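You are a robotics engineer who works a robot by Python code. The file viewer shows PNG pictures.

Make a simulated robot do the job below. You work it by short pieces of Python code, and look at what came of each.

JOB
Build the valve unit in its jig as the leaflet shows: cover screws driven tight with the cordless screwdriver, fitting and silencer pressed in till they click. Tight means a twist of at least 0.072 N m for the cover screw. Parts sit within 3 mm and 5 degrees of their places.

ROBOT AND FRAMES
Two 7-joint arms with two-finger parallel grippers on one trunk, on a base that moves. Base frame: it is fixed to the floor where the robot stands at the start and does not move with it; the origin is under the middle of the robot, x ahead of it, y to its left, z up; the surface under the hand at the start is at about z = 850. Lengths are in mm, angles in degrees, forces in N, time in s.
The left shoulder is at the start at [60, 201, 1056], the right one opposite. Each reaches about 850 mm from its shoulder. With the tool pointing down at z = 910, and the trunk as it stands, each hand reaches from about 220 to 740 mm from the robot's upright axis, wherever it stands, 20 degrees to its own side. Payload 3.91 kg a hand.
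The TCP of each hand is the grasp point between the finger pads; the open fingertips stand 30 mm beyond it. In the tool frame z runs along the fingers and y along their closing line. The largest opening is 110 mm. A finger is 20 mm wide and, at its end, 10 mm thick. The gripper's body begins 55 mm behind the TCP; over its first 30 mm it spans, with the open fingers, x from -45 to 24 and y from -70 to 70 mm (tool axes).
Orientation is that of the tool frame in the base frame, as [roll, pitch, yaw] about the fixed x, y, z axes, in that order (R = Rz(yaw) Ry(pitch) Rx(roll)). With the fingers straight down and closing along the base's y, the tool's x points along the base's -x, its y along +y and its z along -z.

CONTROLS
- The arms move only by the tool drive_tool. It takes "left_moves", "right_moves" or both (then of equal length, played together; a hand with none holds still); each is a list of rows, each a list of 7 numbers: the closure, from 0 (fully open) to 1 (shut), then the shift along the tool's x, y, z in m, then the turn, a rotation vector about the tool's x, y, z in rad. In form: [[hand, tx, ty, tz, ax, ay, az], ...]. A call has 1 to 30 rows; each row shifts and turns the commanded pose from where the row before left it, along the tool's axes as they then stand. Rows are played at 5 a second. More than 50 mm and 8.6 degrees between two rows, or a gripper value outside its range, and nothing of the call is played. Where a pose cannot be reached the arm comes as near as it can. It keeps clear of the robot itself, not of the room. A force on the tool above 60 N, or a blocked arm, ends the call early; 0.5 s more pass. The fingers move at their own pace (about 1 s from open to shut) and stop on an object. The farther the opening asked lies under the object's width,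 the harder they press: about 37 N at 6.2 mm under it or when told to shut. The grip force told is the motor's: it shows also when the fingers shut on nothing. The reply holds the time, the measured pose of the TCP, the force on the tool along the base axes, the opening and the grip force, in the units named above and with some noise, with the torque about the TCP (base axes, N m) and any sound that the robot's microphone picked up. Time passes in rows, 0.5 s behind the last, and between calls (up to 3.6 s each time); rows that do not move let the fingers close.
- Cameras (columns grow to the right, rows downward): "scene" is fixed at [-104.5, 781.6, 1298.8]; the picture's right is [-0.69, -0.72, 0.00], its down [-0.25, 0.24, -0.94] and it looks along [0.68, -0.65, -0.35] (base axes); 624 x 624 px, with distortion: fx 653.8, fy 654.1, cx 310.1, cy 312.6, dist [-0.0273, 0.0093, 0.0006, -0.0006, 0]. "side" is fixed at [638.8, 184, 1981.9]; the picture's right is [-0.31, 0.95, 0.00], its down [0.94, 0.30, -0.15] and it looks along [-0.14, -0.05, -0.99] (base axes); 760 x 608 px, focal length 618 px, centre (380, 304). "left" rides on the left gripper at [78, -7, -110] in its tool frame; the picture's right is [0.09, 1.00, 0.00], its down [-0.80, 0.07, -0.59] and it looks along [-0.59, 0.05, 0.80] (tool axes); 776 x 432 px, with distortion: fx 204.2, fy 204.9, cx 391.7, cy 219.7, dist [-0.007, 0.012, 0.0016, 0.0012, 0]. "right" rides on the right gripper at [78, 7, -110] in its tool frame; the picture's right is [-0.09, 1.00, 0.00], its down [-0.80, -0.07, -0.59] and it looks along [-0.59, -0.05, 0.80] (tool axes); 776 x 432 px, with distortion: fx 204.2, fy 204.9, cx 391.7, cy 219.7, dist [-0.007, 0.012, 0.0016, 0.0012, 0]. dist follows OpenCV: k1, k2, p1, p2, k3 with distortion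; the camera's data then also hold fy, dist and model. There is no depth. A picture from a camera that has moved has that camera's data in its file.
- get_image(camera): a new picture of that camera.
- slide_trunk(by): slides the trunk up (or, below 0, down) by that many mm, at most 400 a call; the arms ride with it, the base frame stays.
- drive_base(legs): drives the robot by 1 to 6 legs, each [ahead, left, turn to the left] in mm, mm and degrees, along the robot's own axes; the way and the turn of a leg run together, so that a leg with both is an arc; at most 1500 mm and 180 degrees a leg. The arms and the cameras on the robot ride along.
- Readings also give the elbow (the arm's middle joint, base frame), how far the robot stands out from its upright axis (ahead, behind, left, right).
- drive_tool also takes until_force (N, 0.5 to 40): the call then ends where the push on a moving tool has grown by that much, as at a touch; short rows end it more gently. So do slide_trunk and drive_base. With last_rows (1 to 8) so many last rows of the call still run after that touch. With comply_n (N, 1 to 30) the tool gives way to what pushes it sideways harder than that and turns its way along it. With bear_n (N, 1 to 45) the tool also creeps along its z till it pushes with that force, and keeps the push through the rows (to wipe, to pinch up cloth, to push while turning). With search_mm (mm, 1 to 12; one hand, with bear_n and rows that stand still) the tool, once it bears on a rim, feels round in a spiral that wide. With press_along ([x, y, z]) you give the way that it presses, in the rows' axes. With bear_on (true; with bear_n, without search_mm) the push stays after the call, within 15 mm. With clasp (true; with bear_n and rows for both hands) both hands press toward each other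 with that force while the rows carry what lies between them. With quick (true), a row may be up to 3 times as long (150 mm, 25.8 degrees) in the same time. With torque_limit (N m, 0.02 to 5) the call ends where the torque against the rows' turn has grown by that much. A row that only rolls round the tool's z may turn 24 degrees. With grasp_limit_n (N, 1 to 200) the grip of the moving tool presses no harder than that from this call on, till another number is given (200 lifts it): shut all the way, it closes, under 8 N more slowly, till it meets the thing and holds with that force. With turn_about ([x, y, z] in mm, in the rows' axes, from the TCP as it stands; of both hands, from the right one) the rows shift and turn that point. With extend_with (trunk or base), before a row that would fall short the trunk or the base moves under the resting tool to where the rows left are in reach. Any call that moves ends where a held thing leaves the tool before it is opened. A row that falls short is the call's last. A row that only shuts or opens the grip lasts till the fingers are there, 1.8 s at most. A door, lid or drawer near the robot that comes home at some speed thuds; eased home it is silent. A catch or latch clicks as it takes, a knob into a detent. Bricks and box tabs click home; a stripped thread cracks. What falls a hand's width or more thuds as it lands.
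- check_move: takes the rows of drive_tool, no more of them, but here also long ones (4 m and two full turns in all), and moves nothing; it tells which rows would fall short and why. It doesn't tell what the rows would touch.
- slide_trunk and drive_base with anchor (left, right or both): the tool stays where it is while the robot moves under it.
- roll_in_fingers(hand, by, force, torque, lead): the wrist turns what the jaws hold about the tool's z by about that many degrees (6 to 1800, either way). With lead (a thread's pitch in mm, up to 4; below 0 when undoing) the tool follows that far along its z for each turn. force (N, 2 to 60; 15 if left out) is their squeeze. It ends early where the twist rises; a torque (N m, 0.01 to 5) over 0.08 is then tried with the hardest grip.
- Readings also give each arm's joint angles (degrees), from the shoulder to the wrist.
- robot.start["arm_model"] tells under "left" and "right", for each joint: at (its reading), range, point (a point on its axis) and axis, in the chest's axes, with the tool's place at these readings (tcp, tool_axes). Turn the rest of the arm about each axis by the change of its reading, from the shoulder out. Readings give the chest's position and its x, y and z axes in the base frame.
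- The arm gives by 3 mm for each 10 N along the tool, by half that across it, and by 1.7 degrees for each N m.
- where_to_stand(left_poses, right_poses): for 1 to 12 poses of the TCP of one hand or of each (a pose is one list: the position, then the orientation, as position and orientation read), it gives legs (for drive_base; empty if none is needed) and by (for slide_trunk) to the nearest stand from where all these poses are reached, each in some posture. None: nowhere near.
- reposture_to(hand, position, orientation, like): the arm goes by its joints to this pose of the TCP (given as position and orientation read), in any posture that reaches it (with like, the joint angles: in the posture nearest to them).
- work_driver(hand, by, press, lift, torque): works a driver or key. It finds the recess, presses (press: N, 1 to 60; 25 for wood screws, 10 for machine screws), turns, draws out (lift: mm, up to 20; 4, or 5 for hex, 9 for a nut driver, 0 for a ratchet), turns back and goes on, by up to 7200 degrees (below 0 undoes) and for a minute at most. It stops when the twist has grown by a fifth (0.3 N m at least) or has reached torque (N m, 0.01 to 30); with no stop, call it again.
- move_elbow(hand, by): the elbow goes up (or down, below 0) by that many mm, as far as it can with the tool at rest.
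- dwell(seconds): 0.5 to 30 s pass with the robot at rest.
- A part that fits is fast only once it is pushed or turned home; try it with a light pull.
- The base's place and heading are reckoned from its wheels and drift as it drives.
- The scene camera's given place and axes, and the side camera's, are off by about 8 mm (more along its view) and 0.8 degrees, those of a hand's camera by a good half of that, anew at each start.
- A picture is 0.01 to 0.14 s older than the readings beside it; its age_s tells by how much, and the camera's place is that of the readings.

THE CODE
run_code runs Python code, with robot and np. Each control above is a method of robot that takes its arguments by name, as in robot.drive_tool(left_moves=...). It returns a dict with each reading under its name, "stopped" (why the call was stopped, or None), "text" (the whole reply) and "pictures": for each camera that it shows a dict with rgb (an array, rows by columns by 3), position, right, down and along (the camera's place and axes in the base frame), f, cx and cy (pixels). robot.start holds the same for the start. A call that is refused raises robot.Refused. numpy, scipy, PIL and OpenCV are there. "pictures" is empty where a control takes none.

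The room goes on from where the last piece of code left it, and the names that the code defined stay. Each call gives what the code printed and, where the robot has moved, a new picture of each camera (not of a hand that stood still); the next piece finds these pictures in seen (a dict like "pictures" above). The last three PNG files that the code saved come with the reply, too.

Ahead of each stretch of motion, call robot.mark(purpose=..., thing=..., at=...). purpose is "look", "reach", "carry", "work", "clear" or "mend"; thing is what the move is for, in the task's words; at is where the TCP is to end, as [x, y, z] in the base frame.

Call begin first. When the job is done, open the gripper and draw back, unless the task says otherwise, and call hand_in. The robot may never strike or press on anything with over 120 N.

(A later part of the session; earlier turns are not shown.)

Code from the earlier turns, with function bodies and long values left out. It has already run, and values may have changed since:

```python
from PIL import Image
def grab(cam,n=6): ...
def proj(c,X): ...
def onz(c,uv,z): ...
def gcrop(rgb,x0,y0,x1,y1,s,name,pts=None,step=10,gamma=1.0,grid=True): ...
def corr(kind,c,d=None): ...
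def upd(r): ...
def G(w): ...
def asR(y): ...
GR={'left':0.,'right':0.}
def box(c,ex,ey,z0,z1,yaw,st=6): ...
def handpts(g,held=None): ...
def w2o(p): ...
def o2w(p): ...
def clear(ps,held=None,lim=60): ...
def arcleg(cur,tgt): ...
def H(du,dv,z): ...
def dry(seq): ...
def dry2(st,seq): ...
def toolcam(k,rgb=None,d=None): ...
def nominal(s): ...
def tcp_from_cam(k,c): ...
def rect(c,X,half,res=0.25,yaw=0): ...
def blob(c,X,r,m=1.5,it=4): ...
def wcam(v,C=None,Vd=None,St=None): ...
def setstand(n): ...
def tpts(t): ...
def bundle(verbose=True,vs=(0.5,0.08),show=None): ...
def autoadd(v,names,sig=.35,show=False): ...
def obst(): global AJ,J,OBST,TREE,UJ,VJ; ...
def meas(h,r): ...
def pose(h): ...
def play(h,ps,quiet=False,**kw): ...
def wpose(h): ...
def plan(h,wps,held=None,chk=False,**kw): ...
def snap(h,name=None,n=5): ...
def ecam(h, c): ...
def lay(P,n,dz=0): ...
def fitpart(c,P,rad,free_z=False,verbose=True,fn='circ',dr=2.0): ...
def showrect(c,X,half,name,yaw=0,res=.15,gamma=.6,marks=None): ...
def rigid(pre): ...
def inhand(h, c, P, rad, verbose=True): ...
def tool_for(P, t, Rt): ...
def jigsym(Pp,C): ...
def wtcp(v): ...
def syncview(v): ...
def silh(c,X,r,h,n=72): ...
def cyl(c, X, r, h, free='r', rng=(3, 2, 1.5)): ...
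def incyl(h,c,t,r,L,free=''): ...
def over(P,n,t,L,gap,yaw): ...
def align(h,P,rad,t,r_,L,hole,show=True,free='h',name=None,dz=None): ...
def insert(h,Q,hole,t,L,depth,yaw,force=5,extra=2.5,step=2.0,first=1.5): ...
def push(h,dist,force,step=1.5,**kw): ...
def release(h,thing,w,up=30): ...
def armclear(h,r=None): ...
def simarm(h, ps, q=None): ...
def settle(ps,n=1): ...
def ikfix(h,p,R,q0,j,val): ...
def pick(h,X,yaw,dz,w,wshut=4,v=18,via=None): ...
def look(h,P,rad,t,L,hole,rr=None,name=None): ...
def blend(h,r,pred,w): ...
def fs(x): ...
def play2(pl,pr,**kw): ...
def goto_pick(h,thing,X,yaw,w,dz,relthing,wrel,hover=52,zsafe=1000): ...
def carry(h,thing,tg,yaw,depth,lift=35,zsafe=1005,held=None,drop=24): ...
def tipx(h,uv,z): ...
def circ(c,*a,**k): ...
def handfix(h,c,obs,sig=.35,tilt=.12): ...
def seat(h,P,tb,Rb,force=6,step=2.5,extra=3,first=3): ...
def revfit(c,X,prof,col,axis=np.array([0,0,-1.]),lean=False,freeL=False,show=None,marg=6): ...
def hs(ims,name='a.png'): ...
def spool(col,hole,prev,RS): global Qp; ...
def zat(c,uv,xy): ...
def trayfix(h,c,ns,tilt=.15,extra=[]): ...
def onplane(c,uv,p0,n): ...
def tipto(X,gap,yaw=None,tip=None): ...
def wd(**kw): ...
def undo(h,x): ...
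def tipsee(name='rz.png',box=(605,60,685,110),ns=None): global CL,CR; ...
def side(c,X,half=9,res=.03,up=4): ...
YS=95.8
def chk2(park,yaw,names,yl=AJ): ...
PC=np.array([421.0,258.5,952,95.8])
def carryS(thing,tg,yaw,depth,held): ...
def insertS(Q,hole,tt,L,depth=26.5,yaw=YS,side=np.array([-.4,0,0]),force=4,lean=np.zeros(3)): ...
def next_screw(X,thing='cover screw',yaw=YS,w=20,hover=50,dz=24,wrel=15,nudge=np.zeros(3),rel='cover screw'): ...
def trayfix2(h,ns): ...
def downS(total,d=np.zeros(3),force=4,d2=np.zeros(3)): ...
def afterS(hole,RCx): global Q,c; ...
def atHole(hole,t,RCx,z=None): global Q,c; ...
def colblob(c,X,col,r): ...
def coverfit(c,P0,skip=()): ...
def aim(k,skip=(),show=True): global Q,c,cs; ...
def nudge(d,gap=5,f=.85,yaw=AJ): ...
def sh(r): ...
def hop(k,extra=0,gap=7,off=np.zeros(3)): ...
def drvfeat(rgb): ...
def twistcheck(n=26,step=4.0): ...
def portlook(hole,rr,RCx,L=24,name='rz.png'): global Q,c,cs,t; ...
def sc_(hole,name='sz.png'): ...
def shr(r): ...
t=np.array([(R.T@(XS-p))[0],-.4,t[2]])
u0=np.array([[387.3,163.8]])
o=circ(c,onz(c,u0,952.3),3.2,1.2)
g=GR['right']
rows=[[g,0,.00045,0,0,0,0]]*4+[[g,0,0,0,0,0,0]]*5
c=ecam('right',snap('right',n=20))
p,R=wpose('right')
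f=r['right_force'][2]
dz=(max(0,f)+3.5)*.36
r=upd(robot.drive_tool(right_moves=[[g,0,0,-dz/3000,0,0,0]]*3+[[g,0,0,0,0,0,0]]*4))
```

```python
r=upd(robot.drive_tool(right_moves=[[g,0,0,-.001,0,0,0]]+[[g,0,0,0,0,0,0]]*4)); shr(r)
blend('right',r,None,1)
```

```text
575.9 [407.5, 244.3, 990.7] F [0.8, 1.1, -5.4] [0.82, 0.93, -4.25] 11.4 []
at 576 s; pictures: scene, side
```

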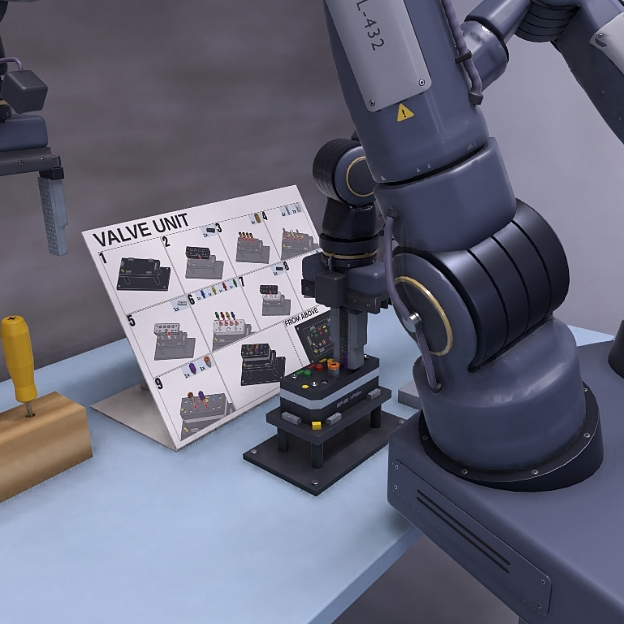

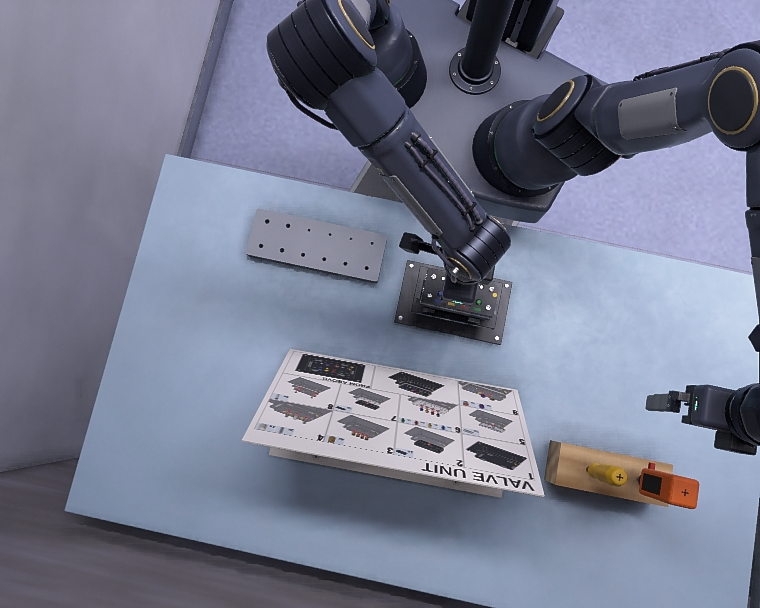

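```python
p,R=wpose('right'); END=np.array([415,150,1140.])
robot.mark(purpose='clear',thing='silencer',at=list(map(float,w2o(END))))
play('right',[(pose('right')[0],pose('right')[1],G(20))]*2,quiet=True)
ps=plan('right',[(p+[0,0,26],YS,G(20),0),(p+[0,0,70],YS,G(50),35),(END,YS,G(110))],v=26)
r=play('right',settle(ps,2))
c=ecam('right',snap('right',n=16)); u=proj(c,[PC[:3]])[0]
gcrop(c['rgb'],u[0]-55,u[1]-60,u[0]+55,u[1]+45,9,'rz.png',gamma=.7,grid=False)
cs=corr('scene',grab('scene',24)); gcrop(cs['rgb'],240,295,410,450,7,'sz.png',gamma=.65,grid=False)
sd=grab('side',24); gcrop(sd['rgb'],385,250,525,355,8,'h.png',gamma=.7,grid=False)
```

```text
10 rows; clear {'jig': (11, 0)}
stopped: None | t 581.3 | pos [ 416.1  149.  1142.6] ori [-180.    -0.1  -83.9] F [-0.5  0.1  0.3] T [-0.02, -0.03, 0.0] w 109.6 gf 0.0
   q [-32.4, 32.8, 22.7, 96.6, -25.2, 71.5, -42.9] elbow [235.9, -90.1, 1445.9] chest [72.6, 160.6, 1146.6]
    right joints allow a turn about the tool's z of: [260.0, -160.0]
at 581 s; pictures: scene, right, side, rz.png, sz.png, h.png
```

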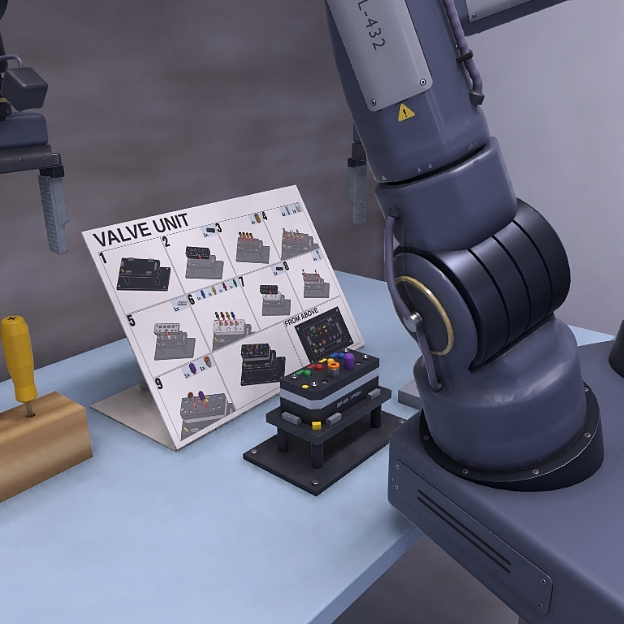

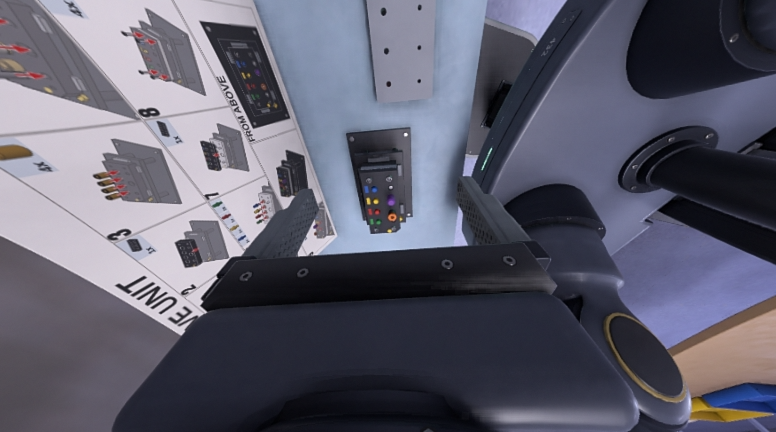

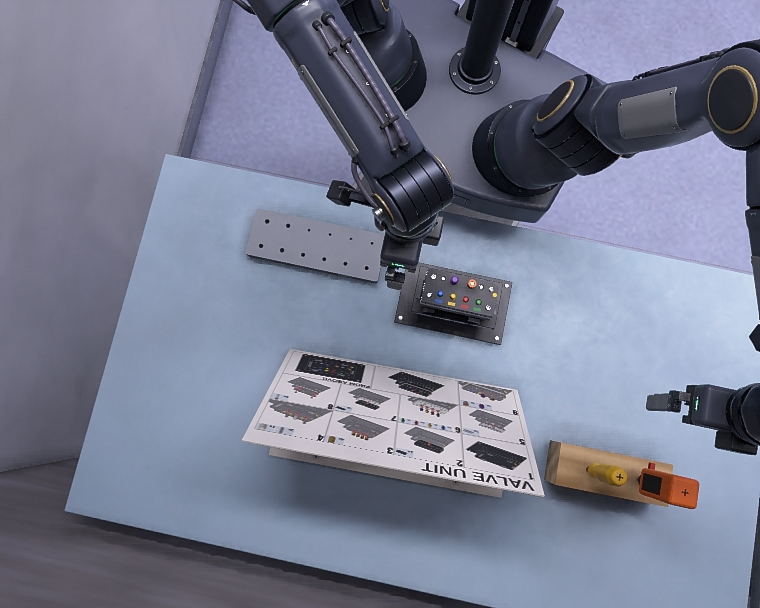

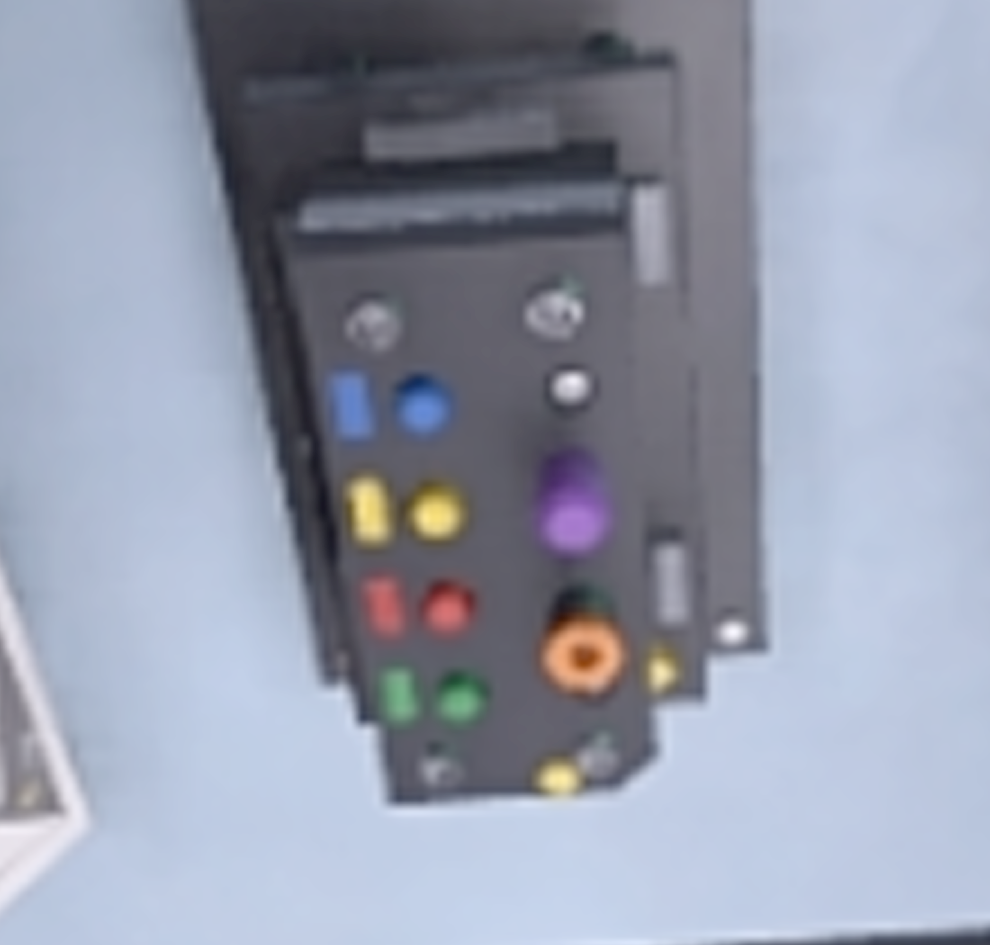

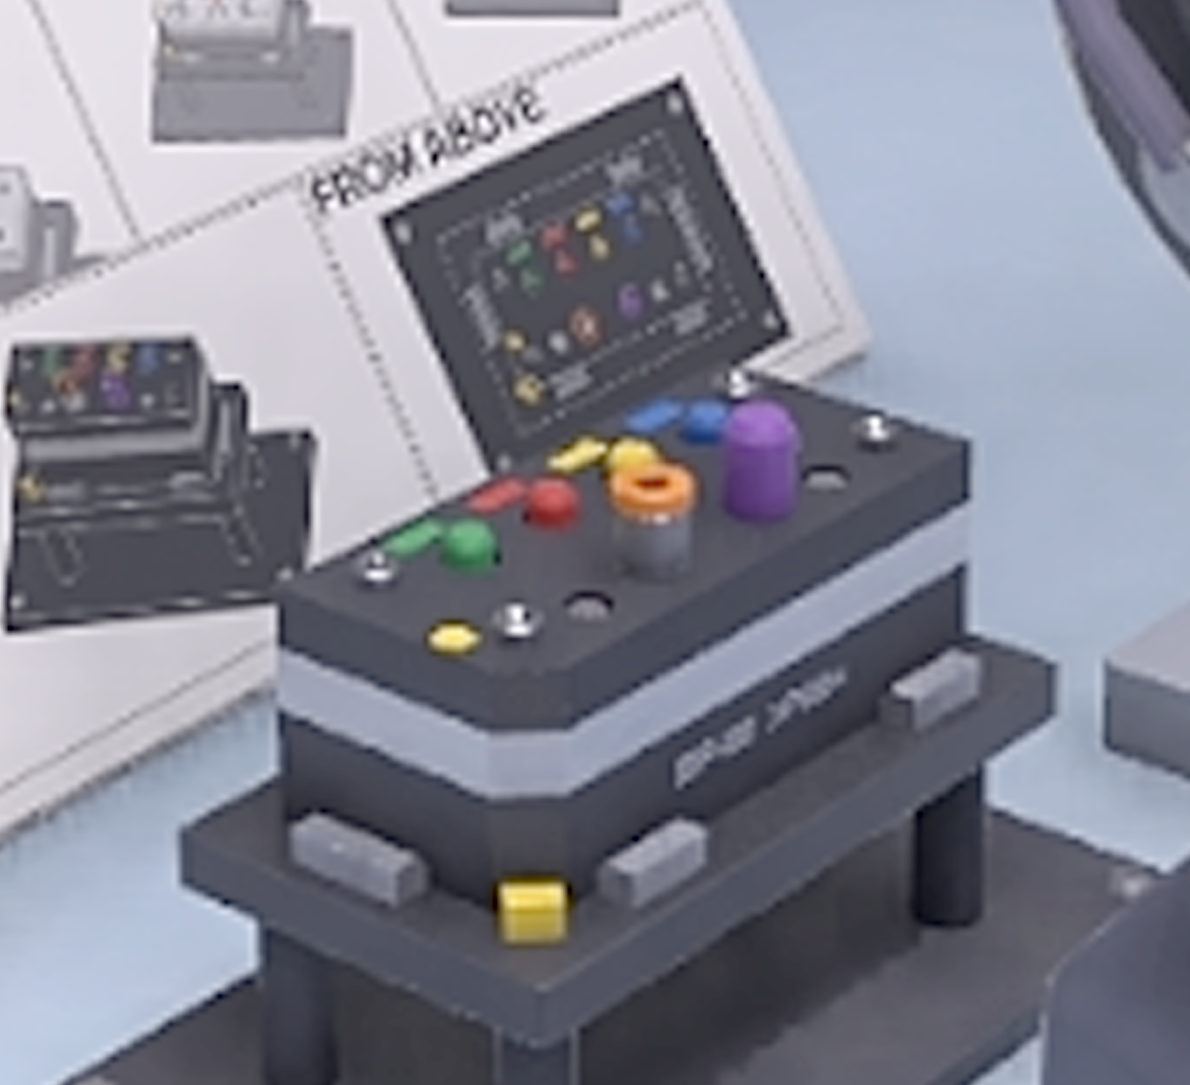

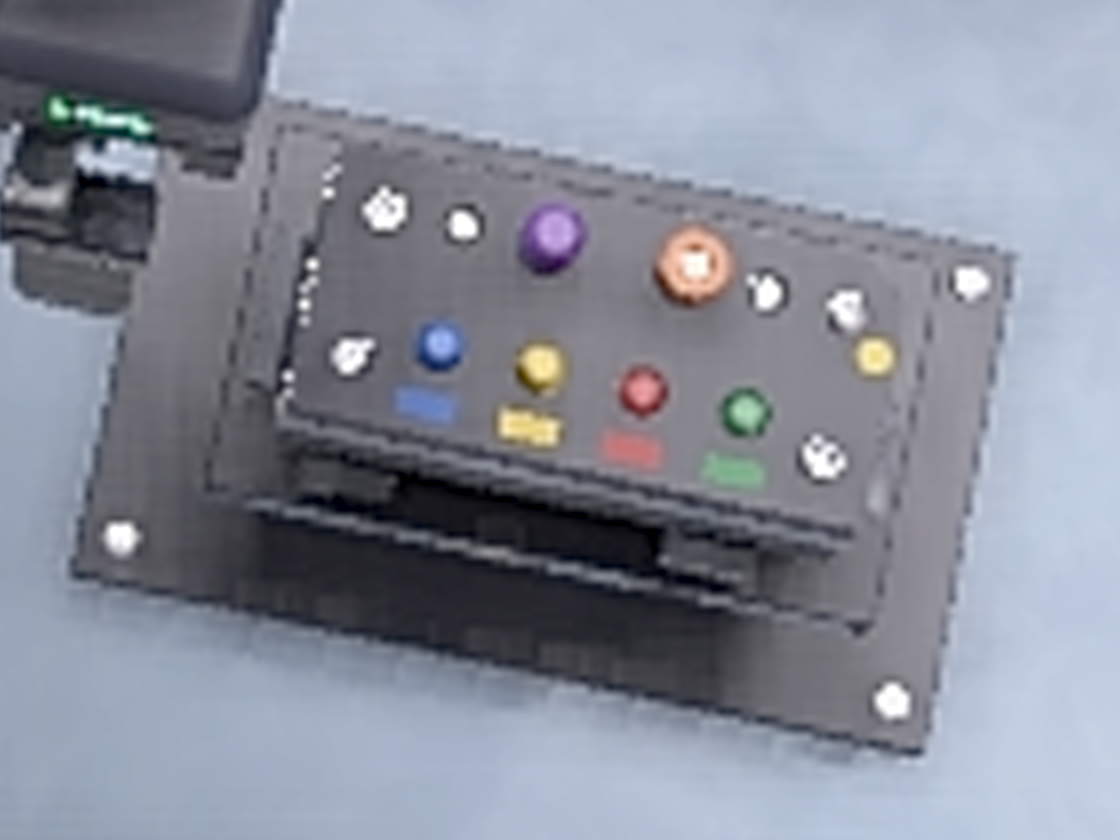

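```python
a=robot.start['pictures']['side']['rgb']; b=grab('side',8)['rgb']
Image.fromarray(np.hstack([a[140:590],b[140:590]])).save('h.png')
a=robot.start['pictures']['scene']['rgb']; b=grab('scene',8)['rgb']
Image.fromarray(np.hstack([a,b])).save('sz.png')
```

```text
at 581 s; pictures: h.png, sz.png
```

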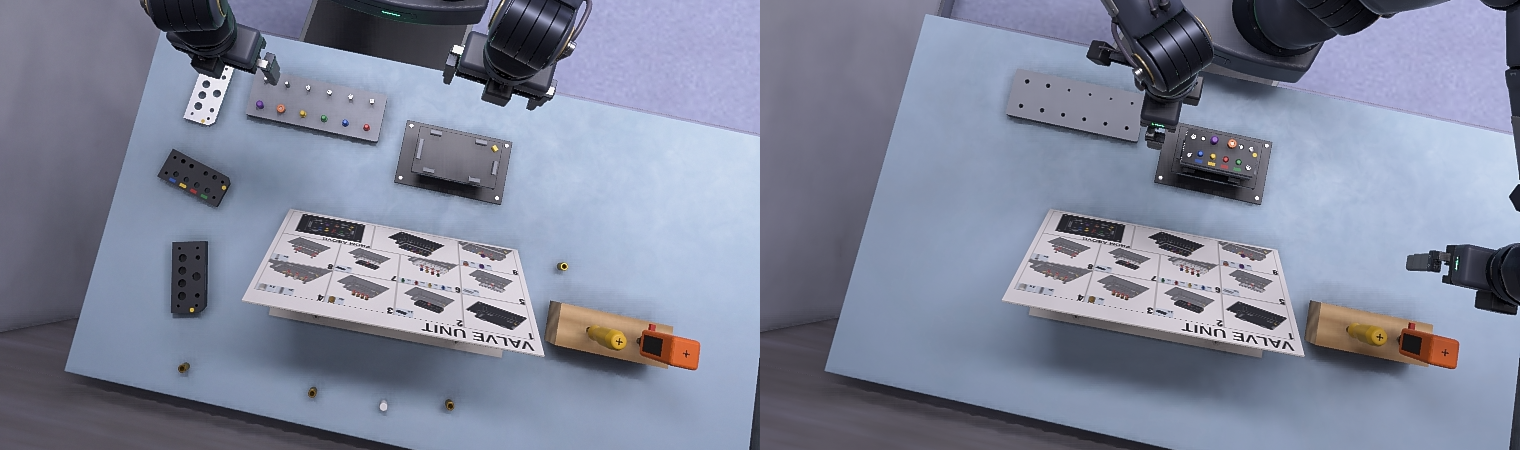

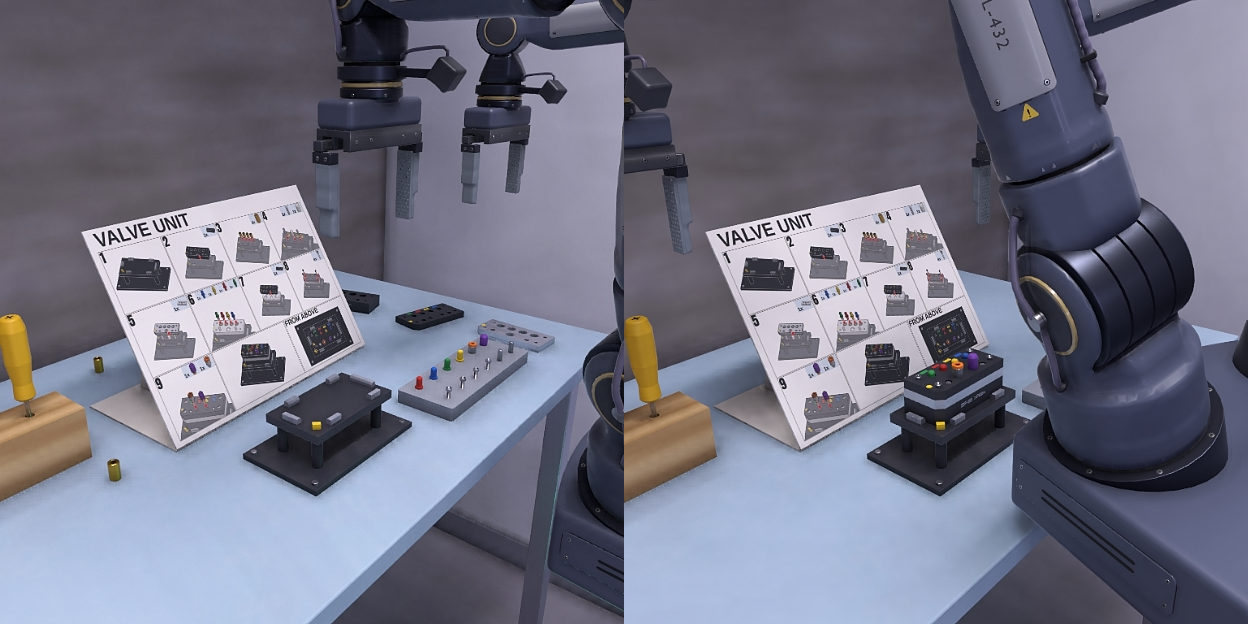

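Request:
hand_in()

```text
Handed in.
```

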